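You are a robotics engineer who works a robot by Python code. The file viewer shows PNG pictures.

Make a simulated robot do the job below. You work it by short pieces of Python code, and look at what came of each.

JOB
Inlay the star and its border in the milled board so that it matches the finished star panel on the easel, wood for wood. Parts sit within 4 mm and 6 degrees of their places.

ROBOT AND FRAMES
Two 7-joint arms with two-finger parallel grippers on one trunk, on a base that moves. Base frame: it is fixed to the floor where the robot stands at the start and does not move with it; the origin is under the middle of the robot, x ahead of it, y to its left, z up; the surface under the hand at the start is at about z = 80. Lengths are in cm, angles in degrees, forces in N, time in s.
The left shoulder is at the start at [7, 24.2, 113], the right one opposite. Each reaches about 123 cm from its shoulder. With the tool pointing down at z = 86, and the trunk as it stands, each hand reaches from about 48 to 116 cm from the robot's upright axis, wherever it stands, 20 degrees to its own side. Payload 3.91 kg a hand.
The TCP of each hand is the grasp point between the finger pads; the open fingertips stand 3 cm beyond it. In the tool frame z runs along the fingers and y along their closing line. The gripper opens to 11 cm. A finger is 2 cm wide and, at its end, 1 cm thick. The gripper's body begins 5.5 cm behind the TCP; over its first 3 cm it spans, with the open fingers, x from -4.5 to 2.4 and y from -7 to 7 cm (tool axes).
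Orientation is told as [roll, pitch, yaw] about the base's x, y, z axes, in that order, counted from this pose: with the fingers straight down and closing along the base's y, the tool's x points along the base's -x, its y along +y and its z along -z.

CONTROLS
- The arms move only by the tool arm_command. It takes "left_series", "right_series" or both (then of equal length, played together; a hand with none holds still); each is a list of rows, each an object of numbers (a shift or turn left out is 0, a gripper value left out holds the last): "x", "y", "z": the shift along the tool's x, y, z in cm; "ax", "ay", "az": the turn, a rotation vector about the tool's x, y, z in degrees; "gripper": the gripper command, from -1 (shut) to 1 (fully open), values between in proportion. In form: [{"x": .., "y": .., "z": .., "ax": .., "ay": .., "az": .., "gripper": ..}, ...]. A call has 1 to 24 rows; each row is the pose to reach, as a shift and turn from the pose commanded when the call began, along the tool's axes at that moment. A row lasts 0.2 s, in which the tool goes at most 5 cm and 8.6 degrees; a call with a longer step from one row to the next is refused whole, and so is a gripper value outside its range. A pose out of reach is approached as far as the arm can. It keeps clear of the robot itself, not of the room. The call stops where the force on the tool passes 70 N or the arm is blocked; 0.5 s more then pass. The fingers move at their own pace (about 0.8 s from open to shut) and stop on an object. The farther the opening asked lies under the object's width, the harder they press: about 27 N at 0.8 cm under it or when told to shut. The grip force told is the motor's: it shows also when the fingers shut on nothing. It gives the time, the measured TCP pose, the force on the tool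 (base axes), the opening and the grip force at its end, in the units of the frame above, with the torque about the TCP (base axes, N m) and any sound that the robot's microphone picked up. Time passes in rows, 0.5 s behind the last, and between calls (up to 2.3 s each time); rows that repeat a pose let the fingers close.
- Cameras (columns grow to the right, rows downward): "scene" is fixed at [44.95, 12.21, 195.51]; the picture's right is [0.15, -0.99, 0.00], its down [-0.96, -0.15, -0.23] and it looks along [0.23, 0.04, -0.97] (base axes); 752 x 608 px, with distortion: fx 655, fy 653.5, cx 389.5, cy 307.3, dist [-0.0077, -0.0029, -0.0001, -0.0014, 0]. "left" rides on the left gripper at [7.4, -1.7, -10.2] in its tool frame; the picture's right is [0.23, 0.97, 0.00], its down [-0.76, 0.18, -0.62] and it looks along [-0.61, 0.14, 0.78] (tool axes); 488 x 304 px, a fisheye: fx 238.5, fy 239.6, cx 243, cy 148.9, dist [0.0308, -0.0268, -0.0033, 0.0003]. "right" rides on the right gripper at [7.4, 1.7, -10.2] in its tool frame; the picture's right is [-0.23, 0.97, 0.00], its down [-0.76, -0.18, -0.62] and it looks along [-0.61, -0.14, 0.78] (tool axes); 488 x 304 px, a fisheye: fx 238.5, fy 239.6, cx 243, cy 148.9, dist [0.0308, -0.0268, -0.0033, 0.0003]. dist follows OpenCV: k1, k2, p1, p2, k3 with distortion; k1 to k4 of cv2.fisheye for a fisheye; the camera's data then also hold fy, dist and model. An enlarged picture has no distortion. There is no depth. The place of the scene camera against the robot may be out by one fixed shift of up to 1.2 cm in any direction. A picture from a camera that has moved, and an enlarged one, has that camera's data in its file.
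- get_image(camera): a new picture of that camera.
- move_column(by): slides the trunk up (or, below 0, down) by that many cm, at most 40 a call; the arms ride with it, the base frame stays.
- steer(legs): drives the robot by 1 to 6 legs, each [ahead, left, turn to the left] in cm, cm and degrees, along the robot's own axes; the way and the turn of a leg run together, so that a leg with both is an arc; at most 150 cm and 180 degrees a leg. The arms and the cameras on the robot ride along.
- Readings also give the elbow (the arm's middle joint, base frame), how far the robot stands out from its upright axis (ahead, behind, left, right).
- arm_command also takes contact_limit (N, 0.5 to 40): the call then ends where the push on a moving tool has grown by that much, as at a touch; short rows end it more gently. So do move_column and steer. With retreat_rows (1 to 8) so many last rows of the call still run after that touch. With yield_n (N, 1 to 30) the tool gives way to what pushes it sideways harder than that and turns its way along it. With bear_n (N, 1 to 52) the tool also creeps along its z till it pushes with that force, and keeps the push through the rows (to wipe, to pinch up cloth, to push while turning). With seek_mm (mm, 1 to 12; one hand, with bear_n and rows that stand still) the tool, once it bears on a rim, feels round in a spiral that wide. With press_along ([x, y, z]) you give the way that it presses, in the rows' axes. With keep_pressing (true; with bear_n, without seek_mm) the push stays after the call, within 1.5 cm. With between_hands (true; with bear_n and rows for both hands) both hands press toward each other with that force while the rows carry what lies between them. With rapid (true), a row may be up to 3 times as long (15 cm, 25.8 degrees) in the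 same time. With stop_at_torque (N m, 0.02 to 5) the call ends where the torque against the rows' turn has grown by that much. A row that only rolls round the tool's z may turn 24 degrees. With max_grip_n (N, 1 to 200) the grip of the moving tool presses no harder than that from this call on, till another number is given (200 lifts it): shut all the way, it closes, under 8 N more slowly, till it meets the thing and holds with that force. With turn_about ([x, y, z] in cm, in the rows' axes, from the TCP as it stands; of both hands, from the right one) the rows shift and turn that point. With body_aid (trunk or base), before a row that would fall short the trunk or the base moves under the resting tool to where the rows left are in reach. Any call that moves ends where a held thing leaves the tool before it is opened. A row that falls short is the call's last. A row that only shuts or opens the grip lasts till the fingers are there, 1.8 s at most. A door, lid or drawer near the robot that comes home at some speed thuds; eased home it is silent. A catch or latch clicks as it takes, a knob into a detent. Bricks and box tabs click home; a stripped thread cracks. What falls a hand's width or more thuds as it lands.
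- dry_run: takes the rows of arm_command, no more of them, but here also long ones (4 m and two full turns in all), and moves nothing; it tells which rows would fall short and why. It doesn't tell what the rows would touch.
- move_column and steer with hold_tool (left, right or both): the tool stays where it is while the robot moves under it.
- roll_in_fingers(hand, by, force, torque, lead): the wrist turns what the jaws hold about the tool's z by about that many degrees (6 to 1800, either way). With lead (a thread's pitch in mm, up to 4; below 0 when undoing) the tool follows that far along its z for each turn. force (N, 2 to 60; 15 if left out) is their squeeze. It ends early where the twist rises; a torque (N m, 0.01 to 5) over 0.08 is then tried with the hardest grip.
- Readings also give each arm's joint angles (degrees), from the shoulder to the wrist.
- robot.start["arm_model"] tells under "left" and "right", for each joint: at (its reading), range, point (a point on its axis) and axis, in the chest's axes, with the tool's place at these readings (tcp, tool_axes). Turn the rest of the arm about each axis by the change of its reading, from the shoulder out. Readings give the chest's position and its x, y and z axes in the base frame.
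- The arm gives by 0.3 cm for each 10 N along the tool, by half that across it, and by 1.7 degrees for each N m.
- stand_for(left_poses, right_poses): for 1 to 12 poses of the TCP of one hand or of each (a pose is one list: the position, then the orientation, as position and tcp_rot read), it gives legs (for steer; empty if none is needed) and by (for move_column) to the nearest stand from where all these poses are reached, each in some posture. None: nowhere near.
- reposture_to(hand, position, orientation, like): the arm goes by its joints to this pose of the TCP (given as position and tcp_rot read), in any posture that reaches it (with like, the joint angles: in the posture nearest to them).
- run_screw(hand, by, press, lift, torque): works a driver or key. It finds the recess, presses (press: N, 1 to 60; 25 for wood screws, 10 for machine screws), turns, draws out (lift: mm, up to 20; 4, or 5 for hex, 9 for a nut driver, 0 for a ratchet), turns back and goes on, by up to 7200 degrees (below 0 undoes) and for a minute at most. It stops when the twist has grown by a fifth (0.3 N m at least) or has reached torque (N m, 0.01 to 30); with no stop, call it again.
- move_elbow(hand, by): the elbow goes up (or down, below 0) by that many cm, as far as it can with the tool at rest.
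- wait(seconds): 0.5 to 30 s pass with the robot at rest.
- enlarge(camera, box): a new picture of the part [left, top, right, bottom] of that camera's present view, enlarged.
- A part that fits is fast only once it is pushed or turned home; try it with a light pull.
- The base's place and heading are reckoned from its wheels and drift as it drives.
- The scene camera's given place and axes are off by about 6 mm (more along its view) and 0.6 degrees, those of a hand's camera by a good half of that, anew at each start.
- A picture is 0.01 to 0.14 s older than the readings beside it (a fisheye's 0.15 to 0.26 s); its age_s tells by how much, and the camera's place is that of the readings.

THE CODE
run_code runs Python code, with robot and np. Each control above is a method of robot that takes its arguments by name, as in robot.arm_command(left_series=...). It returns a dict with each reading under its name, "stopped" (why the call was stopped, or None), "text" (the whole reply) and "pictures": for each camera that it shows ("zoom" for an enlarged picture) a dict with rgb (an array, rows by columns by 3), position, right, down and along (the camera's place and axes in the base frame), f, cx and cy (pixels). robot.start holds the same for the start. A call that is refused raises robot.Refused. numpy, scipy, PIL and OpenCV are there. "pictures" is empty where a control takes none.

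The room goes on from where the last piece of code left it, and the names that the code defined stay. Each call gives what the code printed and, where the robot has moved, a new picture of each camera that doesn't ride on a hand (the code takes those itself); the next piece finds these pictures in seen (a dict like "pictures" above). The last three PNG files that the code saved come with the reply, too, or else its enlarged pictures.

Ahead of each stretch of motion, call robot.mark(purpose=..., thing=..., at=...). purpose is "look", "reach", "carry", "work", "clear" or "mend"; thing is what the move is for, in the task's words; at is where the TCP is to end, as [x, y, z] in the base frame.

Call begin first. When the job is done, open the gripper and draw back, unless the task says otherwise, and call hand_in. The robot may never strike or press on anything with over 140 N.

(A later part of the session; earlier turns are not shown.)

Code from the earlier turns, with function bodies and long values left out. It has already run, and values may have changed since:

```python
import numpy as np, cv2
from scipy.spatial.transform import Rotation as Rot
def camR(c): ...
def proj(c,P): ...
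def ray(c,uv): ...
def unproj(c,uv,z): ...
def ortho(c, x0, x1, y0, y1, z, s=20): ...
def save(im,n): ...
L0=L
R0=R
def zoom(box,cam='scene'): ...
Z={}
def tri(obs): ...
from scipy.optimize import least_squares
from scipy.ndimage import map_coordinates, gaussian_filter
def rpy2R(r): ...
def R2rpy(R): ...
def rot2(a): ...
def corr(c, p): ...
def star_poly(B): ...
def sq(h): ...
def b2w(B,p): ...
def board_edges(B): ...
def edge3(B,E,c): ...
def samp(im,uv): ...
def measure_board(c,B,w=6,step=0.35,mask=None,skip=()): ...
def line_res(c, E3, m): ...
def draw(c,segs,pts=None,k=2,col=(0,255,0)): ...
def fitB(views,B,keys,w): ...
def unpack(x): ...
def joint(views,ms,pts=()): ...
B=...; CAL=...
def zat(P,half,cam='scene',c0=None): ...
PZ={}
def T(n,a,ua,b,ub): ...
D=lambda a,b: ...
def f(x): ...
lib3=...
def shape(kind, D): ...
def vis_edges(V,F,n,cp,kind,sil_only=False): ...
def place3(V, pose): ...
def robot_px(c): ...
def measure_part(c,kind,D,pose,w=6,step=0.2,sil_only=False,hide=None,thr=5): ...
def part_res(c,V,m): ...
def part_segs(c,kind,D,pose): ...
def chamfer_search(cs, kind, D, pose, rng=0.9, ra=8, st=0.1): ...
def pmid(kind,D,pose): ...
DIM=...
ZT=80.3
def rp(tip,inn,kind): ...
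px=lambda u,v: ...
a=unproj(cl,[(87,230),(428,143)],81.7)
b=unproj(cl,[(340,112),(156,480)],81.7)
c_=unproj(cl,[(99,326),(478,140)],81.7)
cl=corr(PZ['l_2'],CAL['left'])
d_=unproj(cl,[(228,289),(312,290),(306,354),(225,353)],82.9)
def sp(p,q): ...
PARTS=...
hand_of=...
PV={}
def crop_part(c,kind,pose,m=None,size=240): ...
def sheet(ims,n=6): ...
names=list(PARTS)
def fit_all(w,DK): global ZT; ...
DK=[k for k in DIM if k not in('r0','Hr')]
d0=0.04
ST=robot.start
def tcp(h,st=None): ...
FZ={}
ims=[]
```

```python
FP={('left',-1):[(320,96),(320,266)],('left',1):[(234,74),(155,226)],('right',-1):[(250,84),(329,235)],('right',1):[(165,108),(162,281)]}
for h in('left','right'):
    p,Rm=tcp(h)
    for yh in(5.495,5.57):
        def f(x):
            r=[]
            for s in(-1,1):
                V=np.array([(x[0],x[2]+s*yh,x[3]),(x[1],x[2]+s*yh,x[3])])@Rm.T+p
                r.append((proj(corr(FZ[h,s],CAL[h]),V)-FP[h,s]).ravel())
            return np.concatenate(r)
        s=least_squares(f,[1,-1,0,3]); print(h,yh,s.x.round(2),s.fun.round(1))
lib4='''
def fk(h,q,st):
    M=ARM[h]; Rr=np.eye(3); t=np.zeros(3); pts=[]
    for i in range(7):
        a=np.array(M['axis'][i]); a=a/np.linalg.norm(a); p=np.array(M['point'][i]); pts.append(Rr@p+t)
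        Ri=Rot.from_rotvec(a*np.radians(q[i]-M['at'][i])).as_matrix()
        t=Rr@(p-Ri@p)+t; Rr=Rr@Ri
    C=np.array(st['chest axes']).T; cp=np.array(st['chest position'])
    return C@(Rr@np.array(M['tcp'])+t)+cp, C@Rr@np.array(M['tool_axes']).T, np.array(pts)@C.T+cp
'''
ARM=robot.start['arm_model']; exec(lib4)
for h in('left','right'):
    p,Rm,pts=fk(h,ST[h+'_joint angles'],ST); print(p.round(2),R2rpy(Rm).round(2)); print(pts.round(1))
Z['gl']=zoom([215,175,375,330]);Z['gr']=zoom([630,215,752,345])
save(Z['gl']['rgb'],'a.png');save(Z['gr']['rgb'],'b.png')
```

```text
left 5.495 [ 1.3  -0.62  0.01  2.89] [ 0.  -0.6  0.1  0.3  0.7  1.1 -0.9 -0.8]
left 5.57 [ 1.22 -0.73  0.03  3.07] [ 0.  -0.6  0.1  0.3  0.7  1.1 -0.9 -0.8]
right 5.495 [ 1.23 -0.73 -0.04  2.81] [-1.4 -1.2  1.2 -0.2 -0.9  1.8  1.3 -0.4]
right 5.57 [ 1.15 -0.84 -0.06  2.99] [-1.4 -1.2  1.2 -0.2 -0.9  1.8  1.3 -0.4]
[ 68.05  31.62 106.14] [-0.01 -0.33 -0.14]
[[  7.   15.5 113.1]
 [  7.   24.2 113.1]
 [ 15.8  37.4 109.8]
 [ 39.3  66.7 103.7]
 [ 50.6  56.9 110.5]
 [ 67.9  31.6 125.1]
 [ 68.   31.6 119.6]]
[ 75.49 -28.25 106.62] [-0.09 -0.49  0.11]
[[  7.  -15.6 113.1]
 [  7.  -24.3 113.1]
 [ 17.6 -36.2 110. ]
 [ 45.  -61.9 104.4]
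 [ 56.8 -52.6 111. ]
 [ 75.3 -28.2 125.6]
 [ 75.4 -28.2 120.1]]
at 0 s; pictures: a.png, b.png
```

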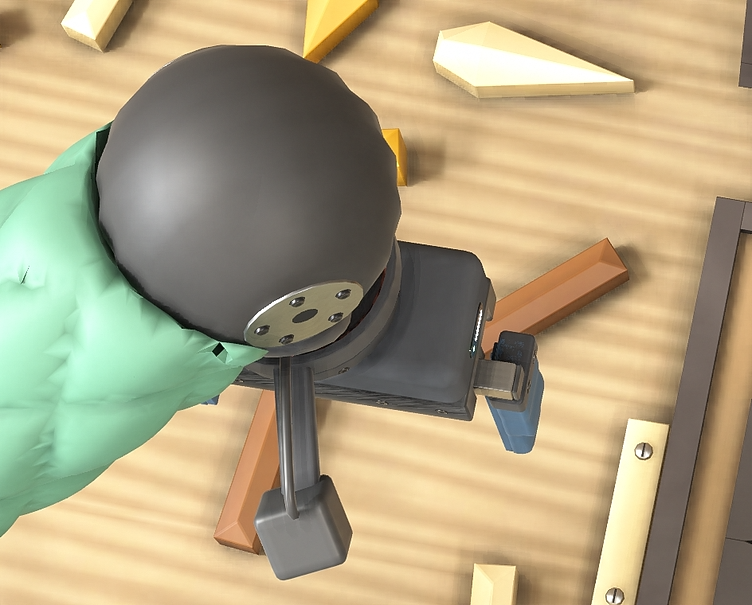

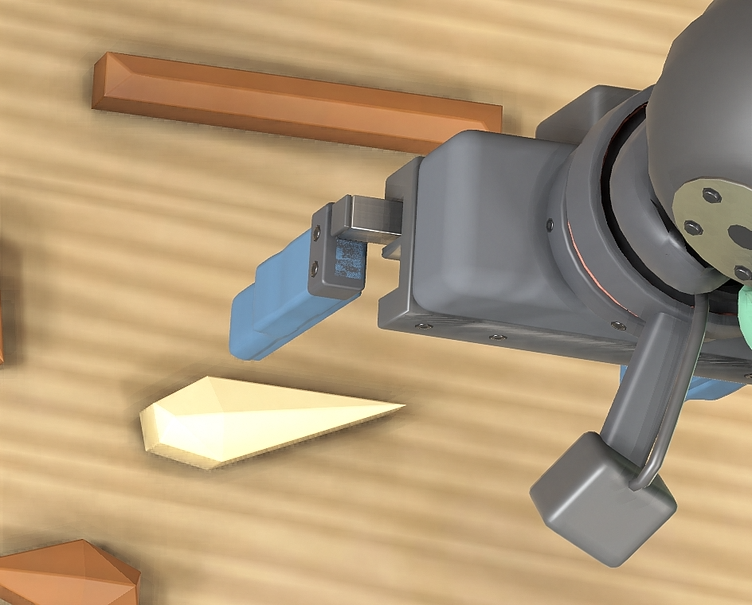

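```python
lib5='''
YAW=globals().get('YAW',{'left':0.,'right':0.}); LOG=globals().get('LOG',[])
def upd(r):
    global ST
    ST=r
    for h in YAW:
        y=r[h+'_tcp_rot'][2]; YAW[h]=y+360*round((YAW[h]-y)/360)
    return r
def cur(h):
    r=ST[h+'_tcp_rot']; return np.r_[ST[h+'_position'],r[0],r[1],YAW[h]]
def gv(w): return float(np.clip(w/5.5-1,-1,1))
def torow(p0,q,g=None):
    R0=rpy2R(p0[3:]); d=R0.T@(np.array(q[:3])-p0[:3]); a=np.degrees(Rot.from_matrix(R0.T@rpy2R(q[3:])).as_rotvec())
    r=dict(zip(('x','y','z','ax','ay','az'),map(float,np.r_[d,a])))
    if g is not None: r['gripper']=float(g)
    return r
def smooth_path(wps,rad=4.0,v=4.3,om=8.3,acc=1.3,vend=0.5):
    W=np.array(wps,float); pts=[W[0]]
    for i in range(1,len(W)-1):
        a,b,c=W[i-1],W[i],W[i+1]; la=max(np.linalg.norm((b-a)[:3]),1e-6); lc=max(np.linalg.norm((c-b)[:3]),1e-6)
        A=b+(a-b)*min(rad/la,0.6 if i==1 else 0.5); C=b+(c-b)*min(rad/lc,0.6 if i==len(W)-2 else 0.5)
        pts+=list(np.linspace(pts[-1],A,60)[1:]); t=np.linspace(0,1,40)[1:,None]; pts+=list((1-t)**2*A+2*t*(1-t)*b+t*t*C)
    pts+=list(np.linspace(pts[-1],W[-1],60)[1:]); P=np.array(pts); dP=np.diff(P,axis=0)
    c=np.maximum(np.linalg.norm(dP[:,:3],axis=1),np.linalg.norm(dP[:,3:],axis=1)*v/om)+1e-9; s=np.r_[0,np.cumsum(c)]
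    sm=(s[1:]+s[:-1])/2; vel=np.minimum(v,np.minimum(np.sqrt(1.0+2*acc*sm),np.sqrt(vend**2+2*acc*(s[-1]-sm))))
    t=np.r_[0,np.cumsum(c/vel)]; n=max(1,int(np.ceil(t[-1]))); tt=np.linspace(0,t[-1],n+1)[1:]
    return np.stack([np.interp(tt,t,P[:,k]) for k in range(6)],-1)
def show(h,r):
    print(' ',h,'t',r['clock'],'stop',r['stopped'],r[h+'_position'],r[h+'_tcp_rot'],'F',r[h+'_contact_force'],'T',r[h+'_torque'],'w',r[h+'_gripper_width'],r[h+'_gripper_force'],'q',r[h+'_joint angles'],{k:v for k,v in r.items() if 'sound' in k or 'short' in k})
def play(h,P,gs=None,quiet=False,**kw):
    P=np.array(P,float); n=len(P); k=int(np.ceil(n/24)); gs=gs if gs is not None else [None]*n
    for idx in np.array_split(np.arange(n),k):
        p0=cur(h); rows=[torow(p0,P[i],gs[i]) for i in idx]
        r=robot.arm_command(**{h+'_series':rows},**kw); YAW[h]=P[idx[-1],5]; upd(r); LOG.append((h,P[idx[-1]],r))
        if not quiet or r['stopped']: show(h,r)
        if r['stopped']: break
    return r
def go(h,wps,w=None,w_from=0.3,rad=4.0,check=True,**kw):
    sk={k:kw.pop(k) for k in('v','om','acc','vend') if k in kw}
    P=smooth_path([cur(h)]+list(wps),rad,**sk); n=len(P)
    gs=None if w is None else [gv(w) if i>=int(w_from*n) else None for i in range(n)]
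    return play(h,P,gs,**kw)
def dry(h,wps):
    p0=cur(h); return robot.dry_run(**{h+'_series':[torow(p0,q) for q in wps]})['text']
'''
open('lib5.py','w').write(lib5); exec(lib5)
gs_=(2*14.785-DIM['LLS']-DIM['LSS']-2*DIM['wc']-2*0.055)/3; print('gap',gs_)
def targets(B):
    m=(B['a']+B['b'])/2; g=(2*m-DIM['wc']-DIM['LLS']-DIM['LSS'])/3
    s=m-DIM['wc']/2-g-DIM['LSS']/2; l=m-DIM['wc']/2-g-DIM['LLS']/2
    T=dict(far_s=(m,s,90),far_l=(m,-l,90),right_l=(l,-m,0),right_s=(-s,-m,0),near_s=(-m,-s,90),near_l=(-m,l,90),left_l=(-l,m,0),left_s=(s,m,0),
      FL=(m,m,0),FR=(m,-m,0),NR=(-m,-m,0),NL=(-m,m,0),O=(0,0,0),N=(0,0,0),NW=(0,0,45),W=(0,0,90),SW=(0,0,135),S=(0,0,180),SE=(0,0,-135),E=(0,0,-90),NE=(0,0,-45))
    return {k:np.r_[b2w(B,v[:2]),B['z']-B['d'],v[2]+B['yaw']] for k,v in T.items()}
TG=targets(B)
# part: hand, place, grasp yaw, place yaw, tilt
PLAN=dict(rb2=('right','NW',-90,-136,0),rb1=('right','SE',-151,-136,0),ry2=('right','NE',-180,-46,0),rc3=('right','E',-76,-91,0),lb2=('right','right_l',-89,-181,0),O=('right','O',-226,-226,0),cr2=('right','NR',-312,-271,25),sc2=('right','right_s',-173,-181,0),
 ry1=('left','SW',-14,-46,0),cy2=('left','FR',11,-1,0),cy1=('left','NL',30,-1,0),cr1=('left','FL',-19,-1,20),rr=('left','N',82,-1,0),rc1=('left','S',88,-1,0),rc2=('left','W',-60,89,0),
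 lc2=('left','near_l',5,-91,0),sb2=('left','near_s',-49,-91,0),sb1=('left','far_s',-32,-91,20),lc1=('left','far_l',-17,-91,0),sc1=('left','left_s',-38,-1,0),lb1=('left','left_l',-6,-1,0))
GR=dict(LS=0,SS=0,C=0,O=0,SR=4.3,LR=6.35); TIPH=dict(LS=0.72,SS=0.72,SR=0.72,LR=0.72,C=1.0,O=2.15)
SYM=dict(LS=180,SS=180,C=90,O=45,SR=180,LR=180)
def near(a,ref,per): return a+per*round((ref-a)/per)
def hand_pose(kind,pose,yaw,tilt):
    y=near(pose[3],yaw,SYM[kind]); Rm=rpy2R([0,-tilt,y])
    tip=np.r_[pose[:2]+rot2(pose[3])@[GR[kind],0],pose[2]+TIPH[kind]+0.9*np.sin(np.radians(tilt))]
    return np.r_[tip-Rm[:,2]*3.0,0,-tilt,y]
for h in('right','left'):
    ks=[k for k in PLAN if PLAN[k][0]==h]; W=[]
    for k in ks:
        _,t,gy,py,tl=PLAN[k]; a=hand_pose(*PARTS[k],gy,tl); b=hand_pose(PARTS[k][0],TG[t],py,tl); print(k,a.round(1),b.round(1)); W+=[a,b]
    print(dry(h,W[:6]))
```

```text
gap 0.133965051454334
rb2 [ 72.5 -24.4  83.9   0.    0.  -89.6] [  73.5    8.7   84.9    0.     0.  -136.1]
rb1 [  84.5  -18.9   83.9    0.     0.  -151.5] [  67.3    2.8   84.9    0.     0.  -136.1]
ry2 [  59.6  -15.5   83.9    0.     0.  -180.1] [ 73.4   2.7  84.9   0.    0.  -46.1]
rc3 [ 80.3 -31.2  83.9   0.    0.  -76.4] [ 70.3  -0.6  84.9   0.    0.  -91.1]
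lb2 [ 93.2 -31.6  83.9   0.    0.  -89.4] [  75.1   -8.1   84.9    0.     0.  -181.1]
O [ 101.9  -23.1   85.3    0.     0.  -226.3] [  70.4    5.8   86.3    0.     0.  -226.1]
cr2 [ 106.1  -16.    84.3    0.   -25.  -312.2] [  56.3   -9.    85.3    0.   -25.  -271.1]
sc2 [  59.   -29.3   83.9    0.     0.  -172.7] [  62.3   -7.9   84.9    0.     0.  -181.1]
right hand would fall short: row 5, 6 (row 5: joint 7 at its end (1 is at the shoulder); short by 6.7 cm and 107.0 degrees; another posture of the arm reaches the last pose; with body_aid the robot looks for a place from which the rows are in reach)
ry1 [ 94.9  41.3  83.9   0.    0.  -14. ] [ 67.4   8.9  84.9   0.    0.  -46.1]
cy2 [86.3 37.7 84.2  0.   0.  11.4] [83.9 -8.3 85.2  0.   0.  -1.1]
cy1 [89.9 58.7 84.2  0.   0.  30.3] [56.9 19.8 85.2  0.   0.  -1.1]
cr1 [107.5  35.5  84.3   0.  -20.  -19.1] [ 83.4  19.3  85.3   0.  -20.   -1.1]
rr [58.6 52.  83.9  0.   0.  82.3] [76.7  5.6 84.9  0.   0.  -1.1]
rc1 [92.2 31.9 83.9  0.   0.  88.3] [64.   5.9 84.9  0.   0.  -1.1]
rc2 [ 72.1  53.7  83.9   0.    0.  -60.4] [70.5 12.1 84.9  0.   0.  88.9]
lc2 [60.  28.  83.9  0.   0.   5.3] [ 56.7  11.   84.9   0.    0.  -91.1]
sb2 [ 80.1  29.6  83.9   0.    0.  -48.9] [ 56.5  -1.8  84.9   0.    0.  -91.1]
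sb1 [100.6  27.9  84.    0.  -20.  -31.9] [ 84.4  14.3  85.    0.  -20.  -91.1]
lc1 [ 97.8  51.1  83.9   0.    0.  -17. ] [ 84.1   0.5  84.9   0.    0.  -91.1]
sc1 [ 59.5  36.   83.9   0.    0.  -37.6] [78.4 19.4 84.9  0.   0.  -1.1]
lb1 [74.5 40.  83.9  0.   0.  -6.3] [65.7 19.6 84.9  0.   0.  -1.1]
every row is in reach
at 0 s; pictures: scene
```

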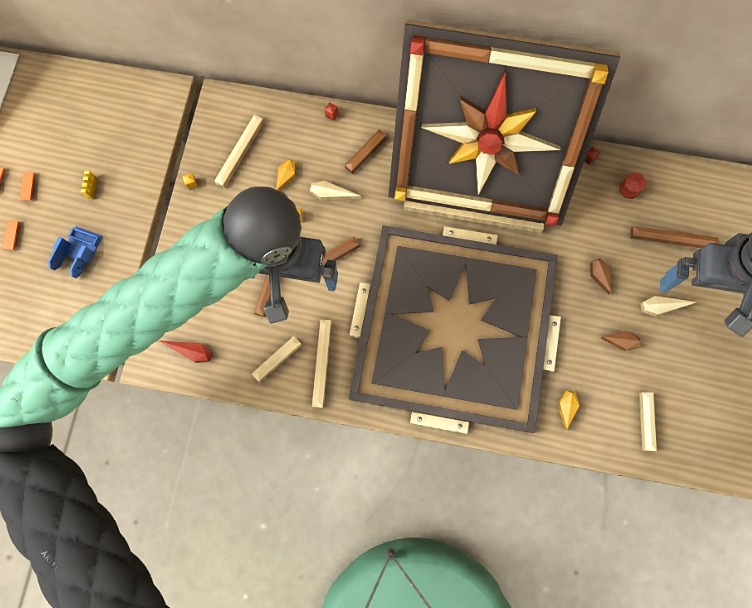

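```python
def dry(h,wps):
    p0=cur(h); rows=[]
    for q in wps:
        r=torow(p0,q); a=np.array([r['ax'],r['ay'],r['az']]); want=-(q[5]-p0[5])
        if abs(a[2]-want)>180:
            n=np.linalg.norm(a); a=a/n*(n-360); 
            if abs(q[4])<1 and abs(p0[4])<1: a[:2]=0
            r.update(ax=float(a[0]),ay=float(a[1]),az=float(a[2]))
        rows.append(r)
    return robot.dry_run(**{h+'_series':rows})['text']
def gp(k): return hand_pose(*PARTS[k],PLAN[k][2],PLAN[k][4])
def pp(k): return hand_pose(PARTS[k][0],TG[PLAN[k][1]],PLAN[k][3],PLAN[k][4])
def up(p,dz): q=np.array(p,float); q[2]+=dz; return q
for ks in (['rb1','ry2','rc3'],['lb2','O','sc2']): print(dry('right',[f(k) for k in ks for f in(gp,pp)]))
for ks in (['cr1','rr','rc1','rc2'],['lc2','sb2','sb1'],['lc1','sc1','lb1']): print(dry('left',[f(k) for k in ks for f in(gp,pp)]))
g=gp('rb2')
robot.mark(purpose='reach',thing='brown short ray',at=list(map(float,g[:3])))
r=go('right',[up(g,8),up(g,3)],w=5.6)
print(r['text']); print(up(g,3).round(2))
```

```text
every row is in reach
every row is in reach
every row is in reach
every row is in reach
every row is in reach
  right t 4.0 stop None [72.51, -24.39, 87.01] [-0.2, 0.0, -89.4] F [-0.2, -0.4, 0.2] T [0.01, -0.03, 0.03] w 5.55 0.0 q [71.8, 51.7, -74.1, 111.5, -100.3, 95.1, -32.8] {}
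clock: 4.0
left_position: [69.14, 31.83, 105.38]
left_tcp_rot: [-0.1, 0.1, -0.1]
left_contact_force: [-0.2, 0.3, 0.4]
left_torque: [-0.02, 0.0, 0.01]
left_gripper_width: 10.99
left_gripper_force: 0.0
left_joint angles: [69.8, 54.8, -50.4, 114.4, 88.1, -115.1, 55.1]
left_elbow: [39.39, 66.61, 103.79]
right_position: [72.51, -24.39, 87.01]
right_tcp_rot: [-0.2, 0.0, -89.4]
right_contact_force: [-0.2, -0.4, 0.2]
right_torque: [0.01, -0.03, 0.03]
right_gripper_width: 5.55
right_gripper_force: 0.0
right_joint angles: [71.8, 51.7, -74.1, 111.5, -100.3, 95.1, -32.8]
right_elbow: [41.79, -64.43, 102.61]
right joints allow a turn about the tool's z of: [210.0, -140.0]
trunk travel left (down, up): [-57.5, 36.5]
robot x, y, heading: [-0.04, -0.15, -0.0]
stands out: [78.3, 27.0, 76.6, 73.5]
chest position: [1.04, 0.02, 113.15]
chest axes: [[1.0, 0.0, -0.0092], [0.0, 1.0, -0.0004], [0.0092, 0.0004, 1.0]]
[ 72.51 -24.37  86.88   0.     0.   -89.56]
at 4 s; pictures: scene
```

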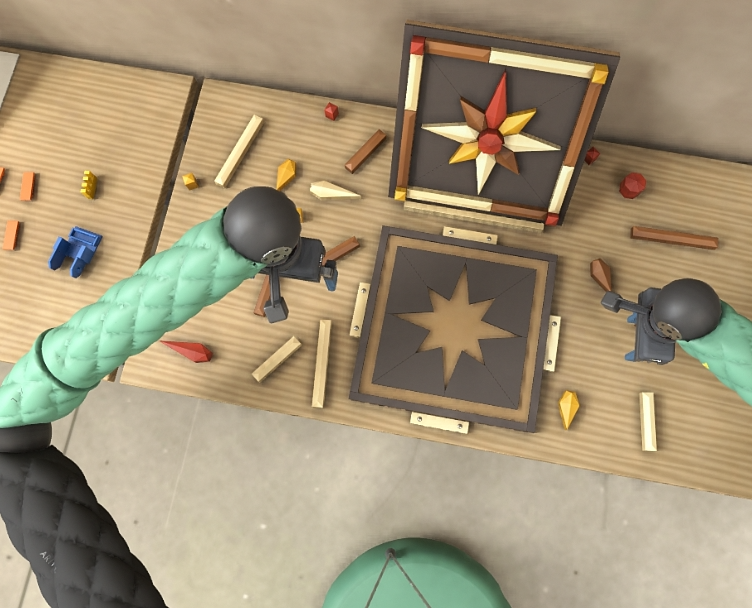

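```python
lib6='''
def hcam(h): return robot.get_image(camera=h)['pictures'][h]
def zfit(h,c0,Pts,margin=6,mn=28):
    uv=proj(corr(c0,CAL[h]),Pts); lo=uv.min(0)-margin; hi=uv.max(0)+margin; ce=(lo+hi)/2; hs=np.maximum((hi-lo)/2,mn)
    lo=np.maximum(ce-hs,0); hi=np.minimum(ce+hs,c0['rgb'].shape[1::-1])
    return zoom([round(lo[0]),round(lo[1]),round(hi[0]),round(hi[1])],h)
def fit_part(cs,kind,pose,ws=(10,5,3),free=(0,1,2,3),sig=(1,1,0.3,10,1.0,1.0),hides=None,step=0.1):
    p=np.zeros(6); p[:len(pose)]=pose; p0=p.copy(); V0=shape(kind,DIM)[0]; free=list(free)
    for w in ws:
        ms=[measure_part(c,kind,DIM,p,w=w,step=step,hide=None if hides is None else hides[i]) for i,c in enumerate(cs)]
        def f(x):
            q=p.copy(); q[free]=x; V=place3(V0,q)
            r=np.concatenate([part_res(c,V,m) for c,m in zip(cs,ms)]); s=max(0.6,w/6)
            return np.r_[np.sign(r)*s*np.sqrt(np.log1p((r/s)**2))/1.5,((q-p0)/np.array(sig))[free]]
        s=least_squares(f,p[free]); p[free]=s.x
    V=place3(V0,p); r=np.concatenate([part_res(c,V,m) for c,m in zip(cs,ms)])
    return p,ms,dict(n=len(r),inl=int((abs(r)<1).sum()),med=round(float(np.median(abs(r))),2),sd=np.sqrt(np.diag(np.linalg.inv(s.jac.T@s.jac))).round(3))
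'''
open('lib6.py','w').write(lib6); exec(lib6)
c0=hcam('right'); p,Rm=tcp('right'); print((Rm.T@(c0['position']-p)).round(3),(camR(c0)@Rm).round(4))
kind,pose=PARTS['rb2']; z=zfit('right',c0,place3(shape(kind,DIM)[0],pose),10); cc=corr(z,CAL['right'])
q=chamfer_search([cc],kind,DIM,pose,rng=0.5,ra=3,st=0.05)
q,m,info=fit_part([cc],kind,q); print(pose.round(2),q.round(2),info)
OBS=[('right','rb2',z,q)]
save(np.hstack([draw(cc,part_segs(cc,kind,DIM,q),m[0],k=1),z['rgb']]),'a.png'); save(cv2.resize(c0['rgb'],None,fx=2,fy=2),'b.png')
```

```text
[  7.384   1.501 -10.305] [[-2.293e-01  9.733e-01 -4.000e-04]
 [-7.617e-01 -1.798e-01 -6.226e-01]
 [-6.060e-01 -1.424e-01  7.826e-01]]
numpy/_core/fromnumeric.py:3860: RuntimeWarning: Mean of empty slice.
  return _methods._mean(a, axis=axis, dtype=dtype,
numpy/_core/_methods.py:144: RuntimeWarning: invalid value encountered in scalar divide
  ret = ret.dtype.type(ret / rcount)
[ 72.54 -28.67  80.16  90.44] [ 71.87 -28.86  80.16  87.44   0.     0.  ] {'n': 0, 'inl': 0, 'med': nan, 'sd': array([ 1. ,  1. ,  0.3, 10. ])}
at 4 s; pictures: a.png, b.png
```

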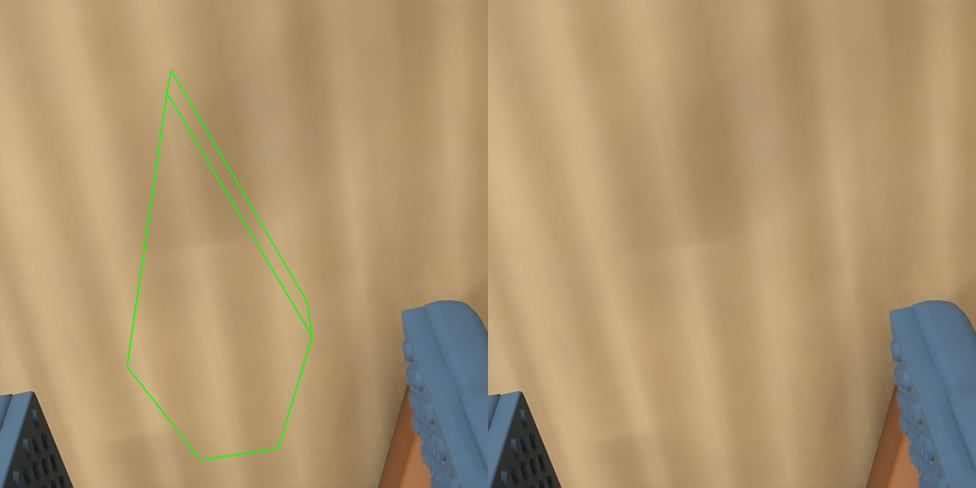

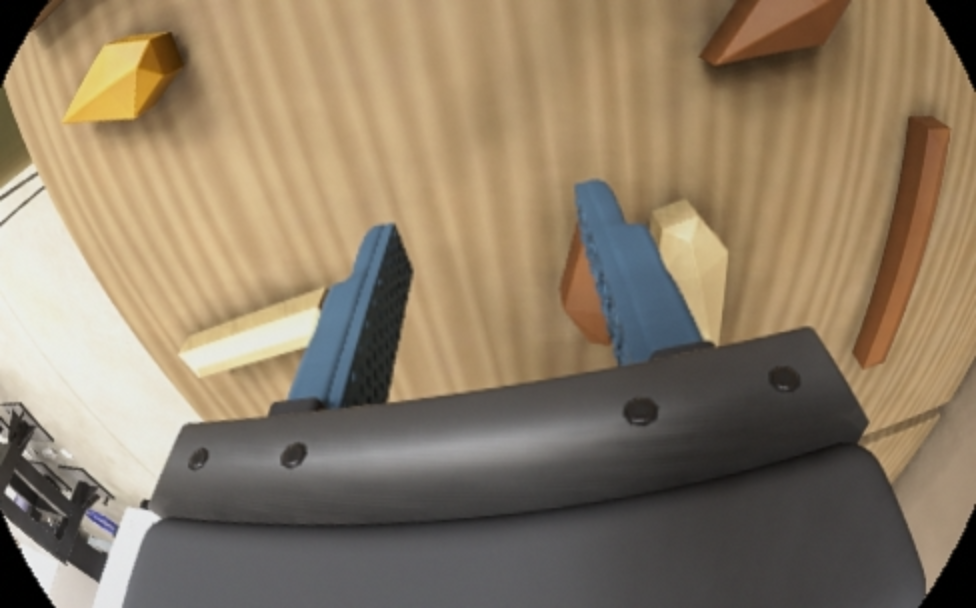

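```python
c0=hcam('right'); cc0=corr(c0,CAL['right'])
z=zoom([255,85,385,200],'right'); cc=corr(z,CAL['right'])
segs=[s for k in('rc3','rb2','sc2','ry2','rb1','lb2') for s in part_segs(cc0,PARTS[k][0],DIM,PARTS[k][1])]
save(draw(cc0,segs,k=2),'b.png'); save(draw(cc,part_segs(cc,'LR',DIM,PARTS['rc3'][1]),k=2),'a.png')
save(zoom([580,250,752,400])['rgb'],'c.png')
```

```text
at 4 s; pictures: b.png, a.png, c.png
```

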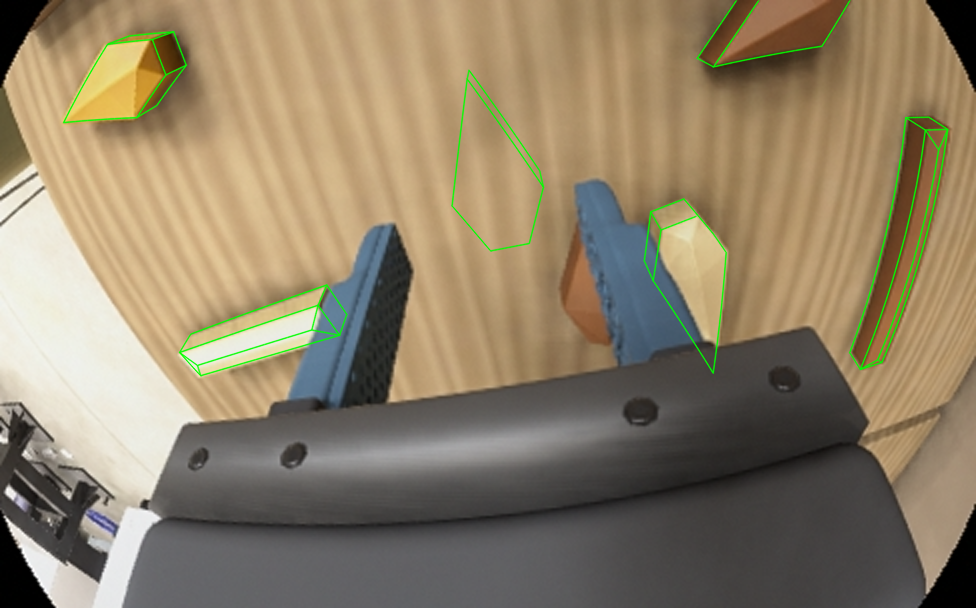

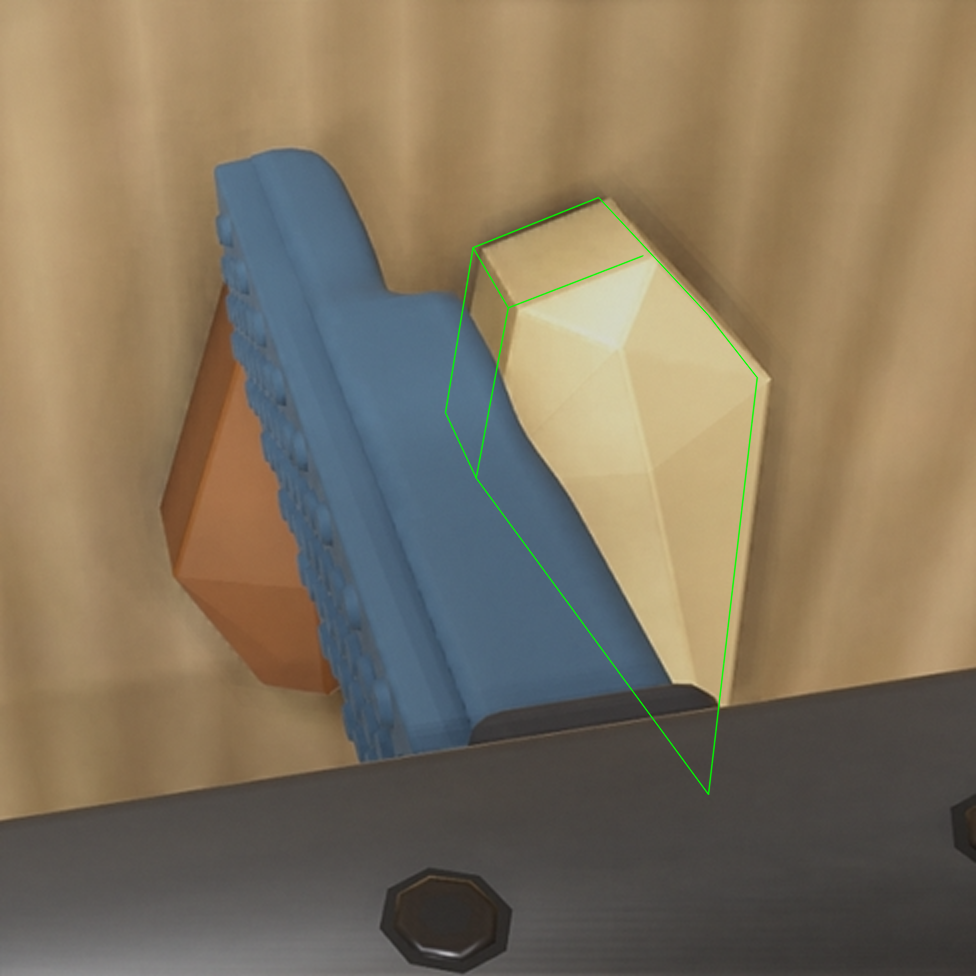

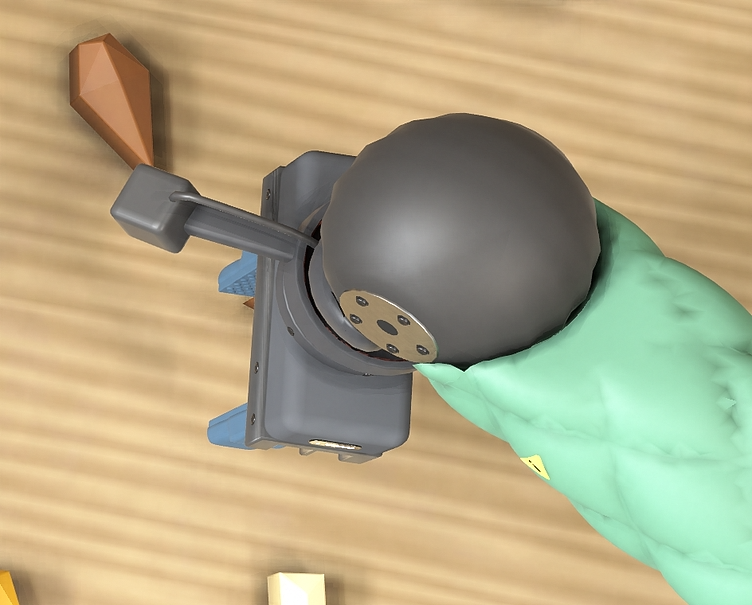

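```python
zs=zoom([580,250,752,400]); cs=corr(zs,CAL['scene'])
print(unproj(cc,np.array([(175,575),(262,683),(330,693)])/2,ZT+1.48).round(2),unproj(cc,np.array([(160,510)])/2,ZT).round(2),unproj(cs,(243,304),ZT).round(2))
V0=shape('SR',DIM)[0]
def f(x):
    V=place3(V0,[x[0],x[1],ZT,x[2]])
    return np.r_[(proj(cc,V[[9,4,5]])-np.array([(175,575),(160,510),(262,683)])/2).ravel(),proj(cs,V[3])-(243,304)]
s=least_squares(f,[76,-34,90]); print(s.x,s.fun.round(1))
q,m,info=fit_part([cc],'SR',[s.x[0],s.x[1],ZT,s.x[2]],free=(0,1,3),ws=(6,3)); print(q,info)
save(draw(cc,part_segs(cc,'SR',DIM,q),m[0],k=2),'a.png')
print(place3(V0,q)[:5].round(2)); print(place3(shape('LR',DIM)[0],PARTS['rc3'][1])[:5].round(2))
```

```text
[[ 74.23 -30.32  81.64]
 [ 75.19 -32.57  81.64]
 [ 76.11 -32.98  81.64]] [[ 74.2  -30.36  80.16]] [ 75.7  -25.77  80.16]
[ 76.05313301 -34.47438869  92.17072626] [-1.2  0.4 -0.2 -0.9  0.9 -1.3  2.3 -0.2]
[ 75.96392435 -34.49646557  80.16021521  91.03816978   0.
   0.        ] {'n': 102, 'inl': 99, 'med': 0.1, 'sd': array([0.028, 0.021, 0.347])}
[[ 75.17 -32.53  80.16]
 [ 76.69 -32.5   80.16]
 [ 77.58 -30.25  80.16]
 [ 75.81 -25.89  80.16]
 [ 74.19 -30.32  80.16]]
[[ 79.98 -26.75  80.16]
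 [ 78.5  -27.11  80.16]
 [ 78.13 -29.54  80.16]
 [ 81.5  -36.32  80.16]
 [ 81.42 -28.75  80.16]]
at 4 s; pictures: a.png
```

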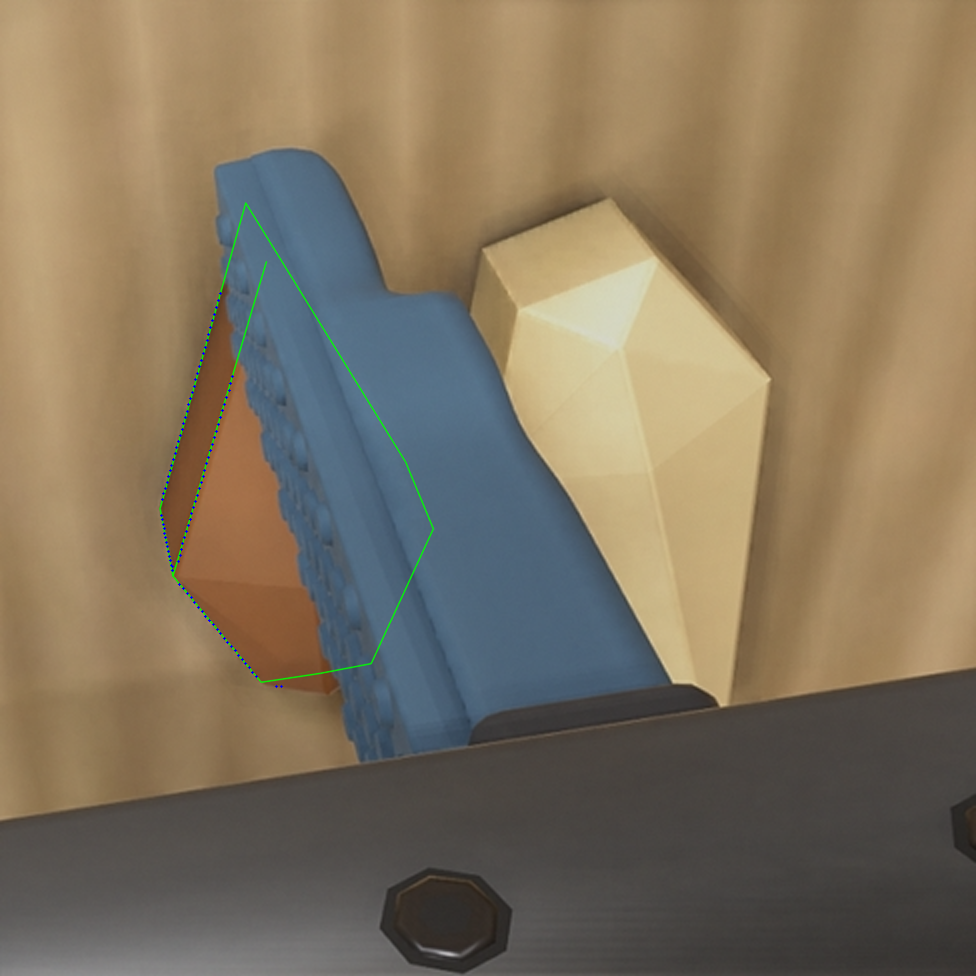

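```python
PARTS['rb2'][1]=q[:4].copy()
cl=hcam('left'); print(cl['position'],L0['position'],camR(cl)-camR(L0))
for h,c in(('left',cl),('right',c0)):
    p,Rm=tcp(h); print(h,(Rm.T@(c['position']-p)).round(3))
    pf,Rf,_=fk(h,ST[h+'_joint angles'],ST); print(pf.round(2),p)
r=robot.get_image(camera='right'); print(r['text'])
zz=zoom([20,0,130,110],'left'); 
for c in(Z['Lb2'],zz):
    cc_=corr(c,CAL['left']); m=measure_board(cc_,B,4)
    def f(x):
        b=dict(B);b['x']+=x[0];b['y']+=x[1];b['z']+=x[2];b['yaw']+=x[3]; return line_res(cc_,edge3(b,board_edges(b),cc_)[0],m)*c['f']
    print(least_squares(f,np.zeros(4),loss='soft_l1',f_scale=.3).x.round(3))
```

```text
[ 61.69  30.05 115.51] [ 61.65  30.02 115.56] [[ 0.e+00  0.e+00  1.e-04]
 [ 6.e-04  1.e-04 -8.e-04]
 [-8.e-04 -1.e-04 -7.e-04]]
left [  7.465  -1.811 -10.114]
[ 68.18  31.79 106.22] [ 69.14  31.83 105.38]
right [  7.384   1.501 -10.305]
[ 71.59 -24.35  87.91] [ 72.51 -24.39  87.01]
taken
[-0.005 -0.022 -0.021  0.004]
[ 0.003 -0.024 -0.019  0.001]
at 4 s; pictures: 098_zoom.png
```

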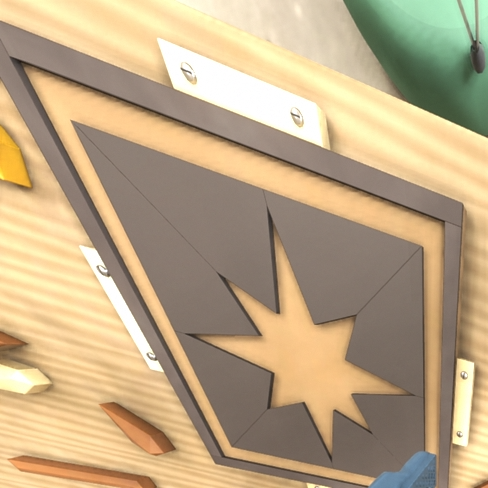

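```python
def mount(h):
    s=1 if h=='left' else -1
    M=np.array([[s*0.2285,0.9735,0],[-0.762,s*0.1789,-0.6223],[-0.6058,s*0.1422,0.7828]]); u,_,vt=np.linalg.svd(M)
    return np.array([7.45,-s*1.7,-10.17]),u@vt
def tcp_of(h,c):
    t,M=mount(h); u,_,vt=np.linalg.svd(camR(c)); Rm=(u@vt).T@M
    return np.array(c['position'])-Rm@t,Rm
_cc={}
def cur(h):
    key=(h,ST['clock'])
    if key not in _cc: _cc.clear(); _cc[key]=hcam(h)
    p,Rm=tcp_of(h,_cc[key]); r=R2rpy(Rm); r[2]=near(r[2],YAW[h],360)
    return np.r_[p,r]
print(cur('right').round(2),cur('left').round(2))
pose=PARTS['rb2'][1]; mid=(DIM['r0']+DIM['tSR'])/2
g=np.r_[pose[:2]+rot2(pose[3])@[mid,0],ZT+0.72+3,0,0,pose[3]-270]; print(g)
robot.mark(purpose='reach',thing='brown short ray',at=list(map(float,g[:3])))
r=go('right',[up(g,2.6)],w=8.8); print(cur('right').round(2))
c0=hcam('right'); z=zfit('right',c0,place3(shape('SR',DIM)[0],pose),10); cc=corr(z,CAL['right'])
q=chamfer_search([cc],'SR',DIM,pose,rng=0.5,ra=3,st=0.05)
q,m,info=fit_part([cc],'SR',q); print(pose.round(2),q.round(2),info)
save(np.hstack([draw(cc,part_segs(cc,'SR',DIM,q),m[0],k=1),z['rgb']]),'a.png'); save(cv2.resize(c0['rgb'],None,fx=2,fy=2),'b.png')
```

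```text
[ 7.231e+01 -2.446e+01  8.715e+01 -1.800e-01 -2.000e-02 -8.945e+01] [ 6.9120e+01  3.1730e+01  1.0532e+02 -4.0000e-02  1.1000e-01 -9.0000e-02]
[  75.8679911   -29.20256385   83.88021521    0.            0.
 -178.96183022]
  right t 6.8 stop None [75.97, -29.36, 86.33] [-0.3, -0.1, -179.0] F [0.0, 0.1, 0.6] T [-0.01, -0.01, -0.01] w 8.74 0.1 q [68.1, 52.8, -69.0, 106.1, -101.8, 96.2, 49.1] {}
[  75.79  -29.33   86.45   -0.37   -0.25 -178.86]
[ 75.96 -34.5   80.16  91.04] [ 76.03 -34.45  80.28  89.49   0.     0.  ] {'n': 245, 'inl': 240, 'med': 0.3, 'sd': array([0.013, 0.004, 0.018, 0.096])}
at 7 s; pictures: scene, a.png, b.png
```

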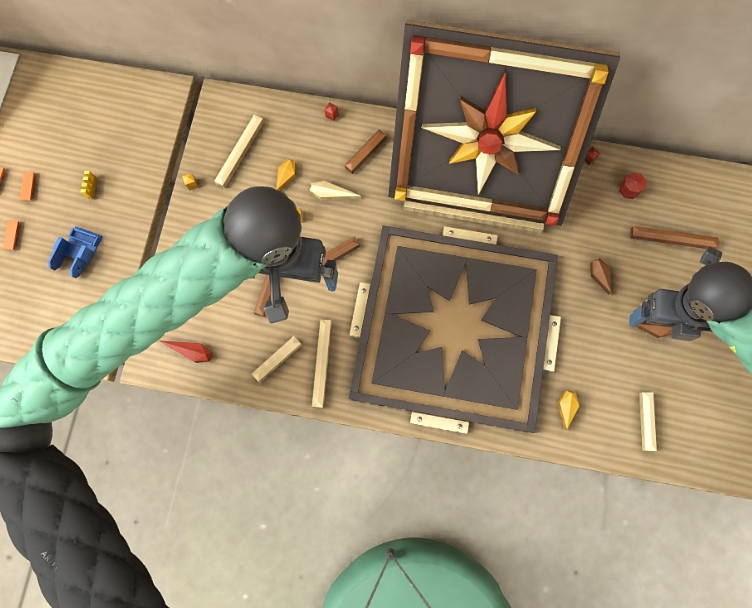

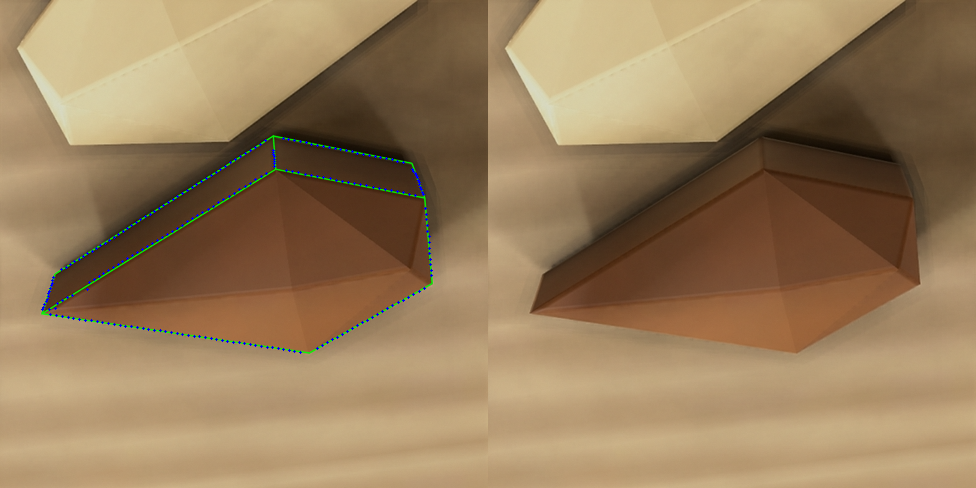

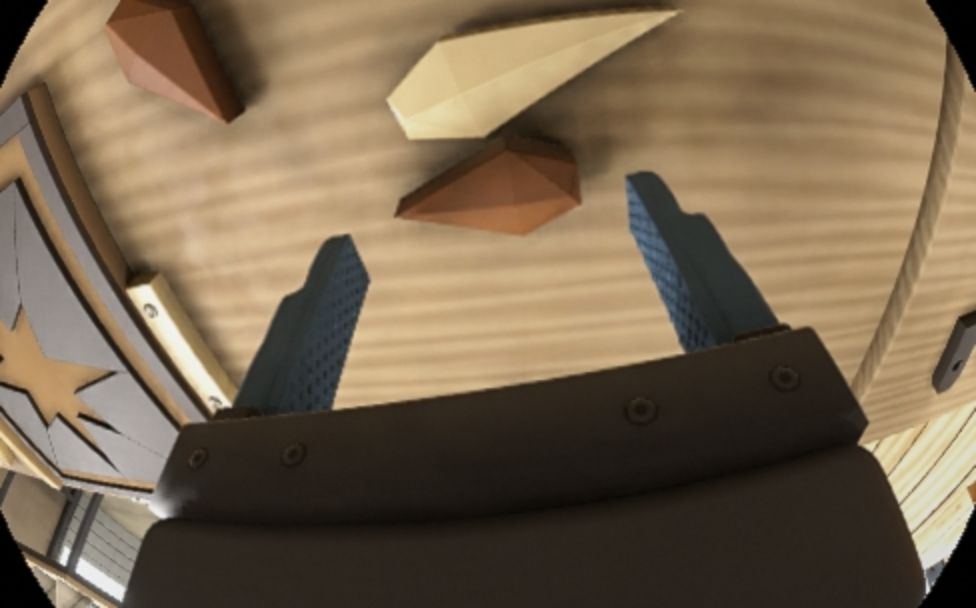

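```python
np.set_printoptions(suppress=True,linewidth=200)
OBS=[('right','rb2',z,q)]
pose=q[:4].copy(); g=np.r_[pose[:2]+rot2(pose[3])@[mid,0],pose[2]-0.04+0.72+3,0,0,near(pose[3]-270,-180,360)]; print(g)
r=go('right',[g],contact_limit=8); print(cur('right').round(2))
def grip(h,n=15):
    r=robot.arm_command(**{h+'_series':[{'gripper':-1}]},max_grip_n=n); upd(r); show(h,r); return r
if not r['stopped']: grip('right',15)
print(cur('right').round(2))
def inhand(h,kind,guess,ws=(10,5,3),search=True,free=(0,1,2,3,4,5),sig=(1,1,0.3,10,0.7,0.7)):
    c0=hcam(h); z=zfit(h,c0,place3(shape(kind,DIM)[0],guess),8); cc=corr(z,CAL[h])
    q=np.array(guess,float)
    if search: q=chamfer_search([cc],kind,DIM,q,rng=0.35,ra=3,st=0.05)
    q,m,info=fit_part([cc],kind,q,ws=ws,free=free,sig=sig)
    return q,info,z,np.hstack([draw(cc,part_segs(cc,kind,DIM,q),m[0],k=1),z['rgb']])
q,info,z,im=inhand('right','SR',pose); print(q.round(2),info); save(im,'a.png')
```

```text
[  76.07465399  -29.15627674   83.96150756    0.            0.         -180.50844318]
  right t 8.2 stop None [76.17, -29.14, 83.79] [0.1, 0.5, 179.4] F [0.6, -0.4, 0.2] T [0.03, 0.0, -0.04] w 8.74 0.1 q [66.6, 52.5, -69.7, 105.7, -104.0, 94.4, 50.6] {}
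[  75.93  -29.18   83.88    0.05    0.47 -180.56]
  right t 9.8 stop None [76.15, -29.2, 83.94] [0.1, 0.3, 179.4] F [-0.7, -0.5, 0.8] T [0.01, 0.02, 0.02] w 6.58 13.0 q [66.7, 52.4, -69.7, 105.5, -103.8, 94.6, 50.6] {}
[  76.13  -29.23   83.94    0.08    0.32 -180.51]
[ 76.21 -34.5   80.24  91.08   0.75   0.33] {'n': 229, 'inl': 227, 'med': 0.19, 'sd': array([0.02 , 0.006, 0.035, 0.17 , 0.236, 0.309])}
at 10 s; pictures: scene, a.png
```

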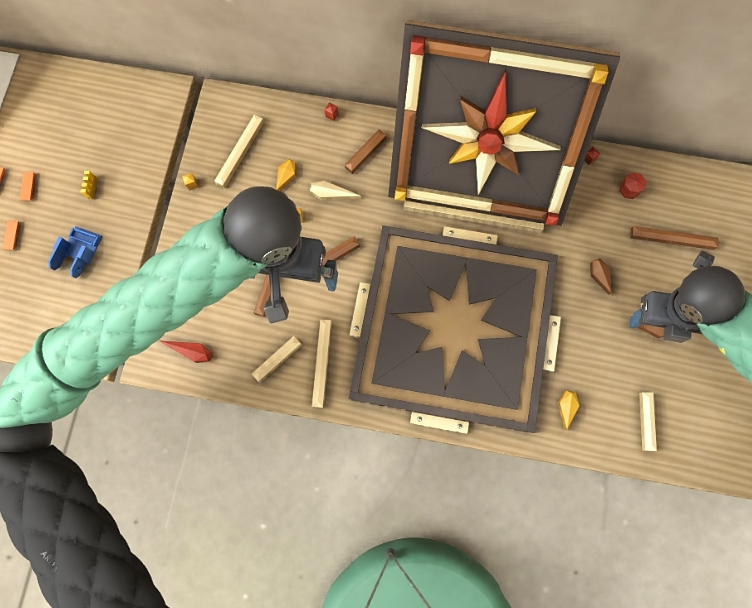

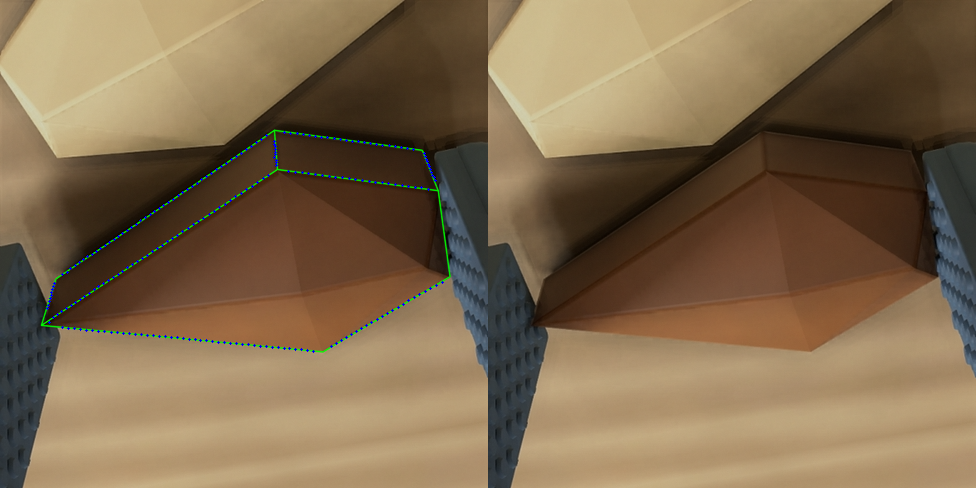

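```python
def Tof(p):  # hand pose [x,y,z,r,p,y]
    T=np.eye(4);T[:3,:3]=rpy2R(p[3:]);T[:3,3]=p[:3];return T
def Tpart(q):
    T=np.eye(4);r=list(q[4:6]) if len(q)>4 else [0,0];T[:3,:3]=Rot.from_euler('xyz',r+[q[3]],degrees=True).as_matrix();T[:3,3]=q[:3];return T
def part_of(T):
    e=Rot.from_matrix(T[:3,:3]).as_euler('xyz',degrees=True); return np.r_[T[:3,3],e[2],e[0],e[1]]
def hand_for(H,tq,yaw):
    T=Tpart(tq)@np.linalg.inv(H); r=R2rpy(T[:3,:3]); r[2]=near(r[2],yaw,360); return np.r_[T[:3,3],r]
q,info,z,im=inhand('right','SR',q[:4],free=(0,1,2,3),search=False); print(q.round(2),info)
HOLD=np.linalg.inv(Tof(cur('right')))@Tpart(q)
t=hand_for(HOLD,TG['NW'],-226); print(t.round(2))
robot.mark(purpose='carry',thing='brown short ray',at=list(map(float,t[:3])))
a=cur('right'); r=go('right',[up(a,5.5),up(t,4.5),up(t,1.1)]); print(cur('right').round(2))
c0=hcam('right'); save(cv2.resize(c0['rgb'],None,fx=2,fy=2),'b.png')
q,info,z,im=inhand('right','SR',part_of(Tof(cur('right'))@HOLD)); print(part_of(Tof(cur('right'))@HOLD).round(2),q.round(2),info); save(im,'a.png')
```

```text
[ 76.2  -34.5   80.22  90.94   0.     0.  ] {'n': 229, 'inl': 225, 'med': 0.36, 'sd': array([0.014, 0.006, 0.016, 0.097])}
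[  74.2     9.4    84.92    0.08    0.32 -227.55]
  right t 13.6 stop None [74.25, 9.5, 86.05] [0.2, 0.7, 132.5] F [-0.5, 1.6, -1.1] T [0.01, -0.03, 0.02] w 6.59 13.2 q [75.7, 18.5, -79.7, 96.9, -103.8, 97.4, 123.9] {}
[  74.07    9.5    86.06    0.29    0.63 -227.49]
[70.26  5.84 82.36 43.96 -0.3   0.21] [70.26  5.83 82.31 44.01 -2.29  0.05] {'n': 235, 'inl': 220, 'med': 0.31, 'sd': array([0.014, 0.019, 0.036, 0.175, 0.264, 0.309])}
at 14 s; pictures: scene, b.png, a.png
```

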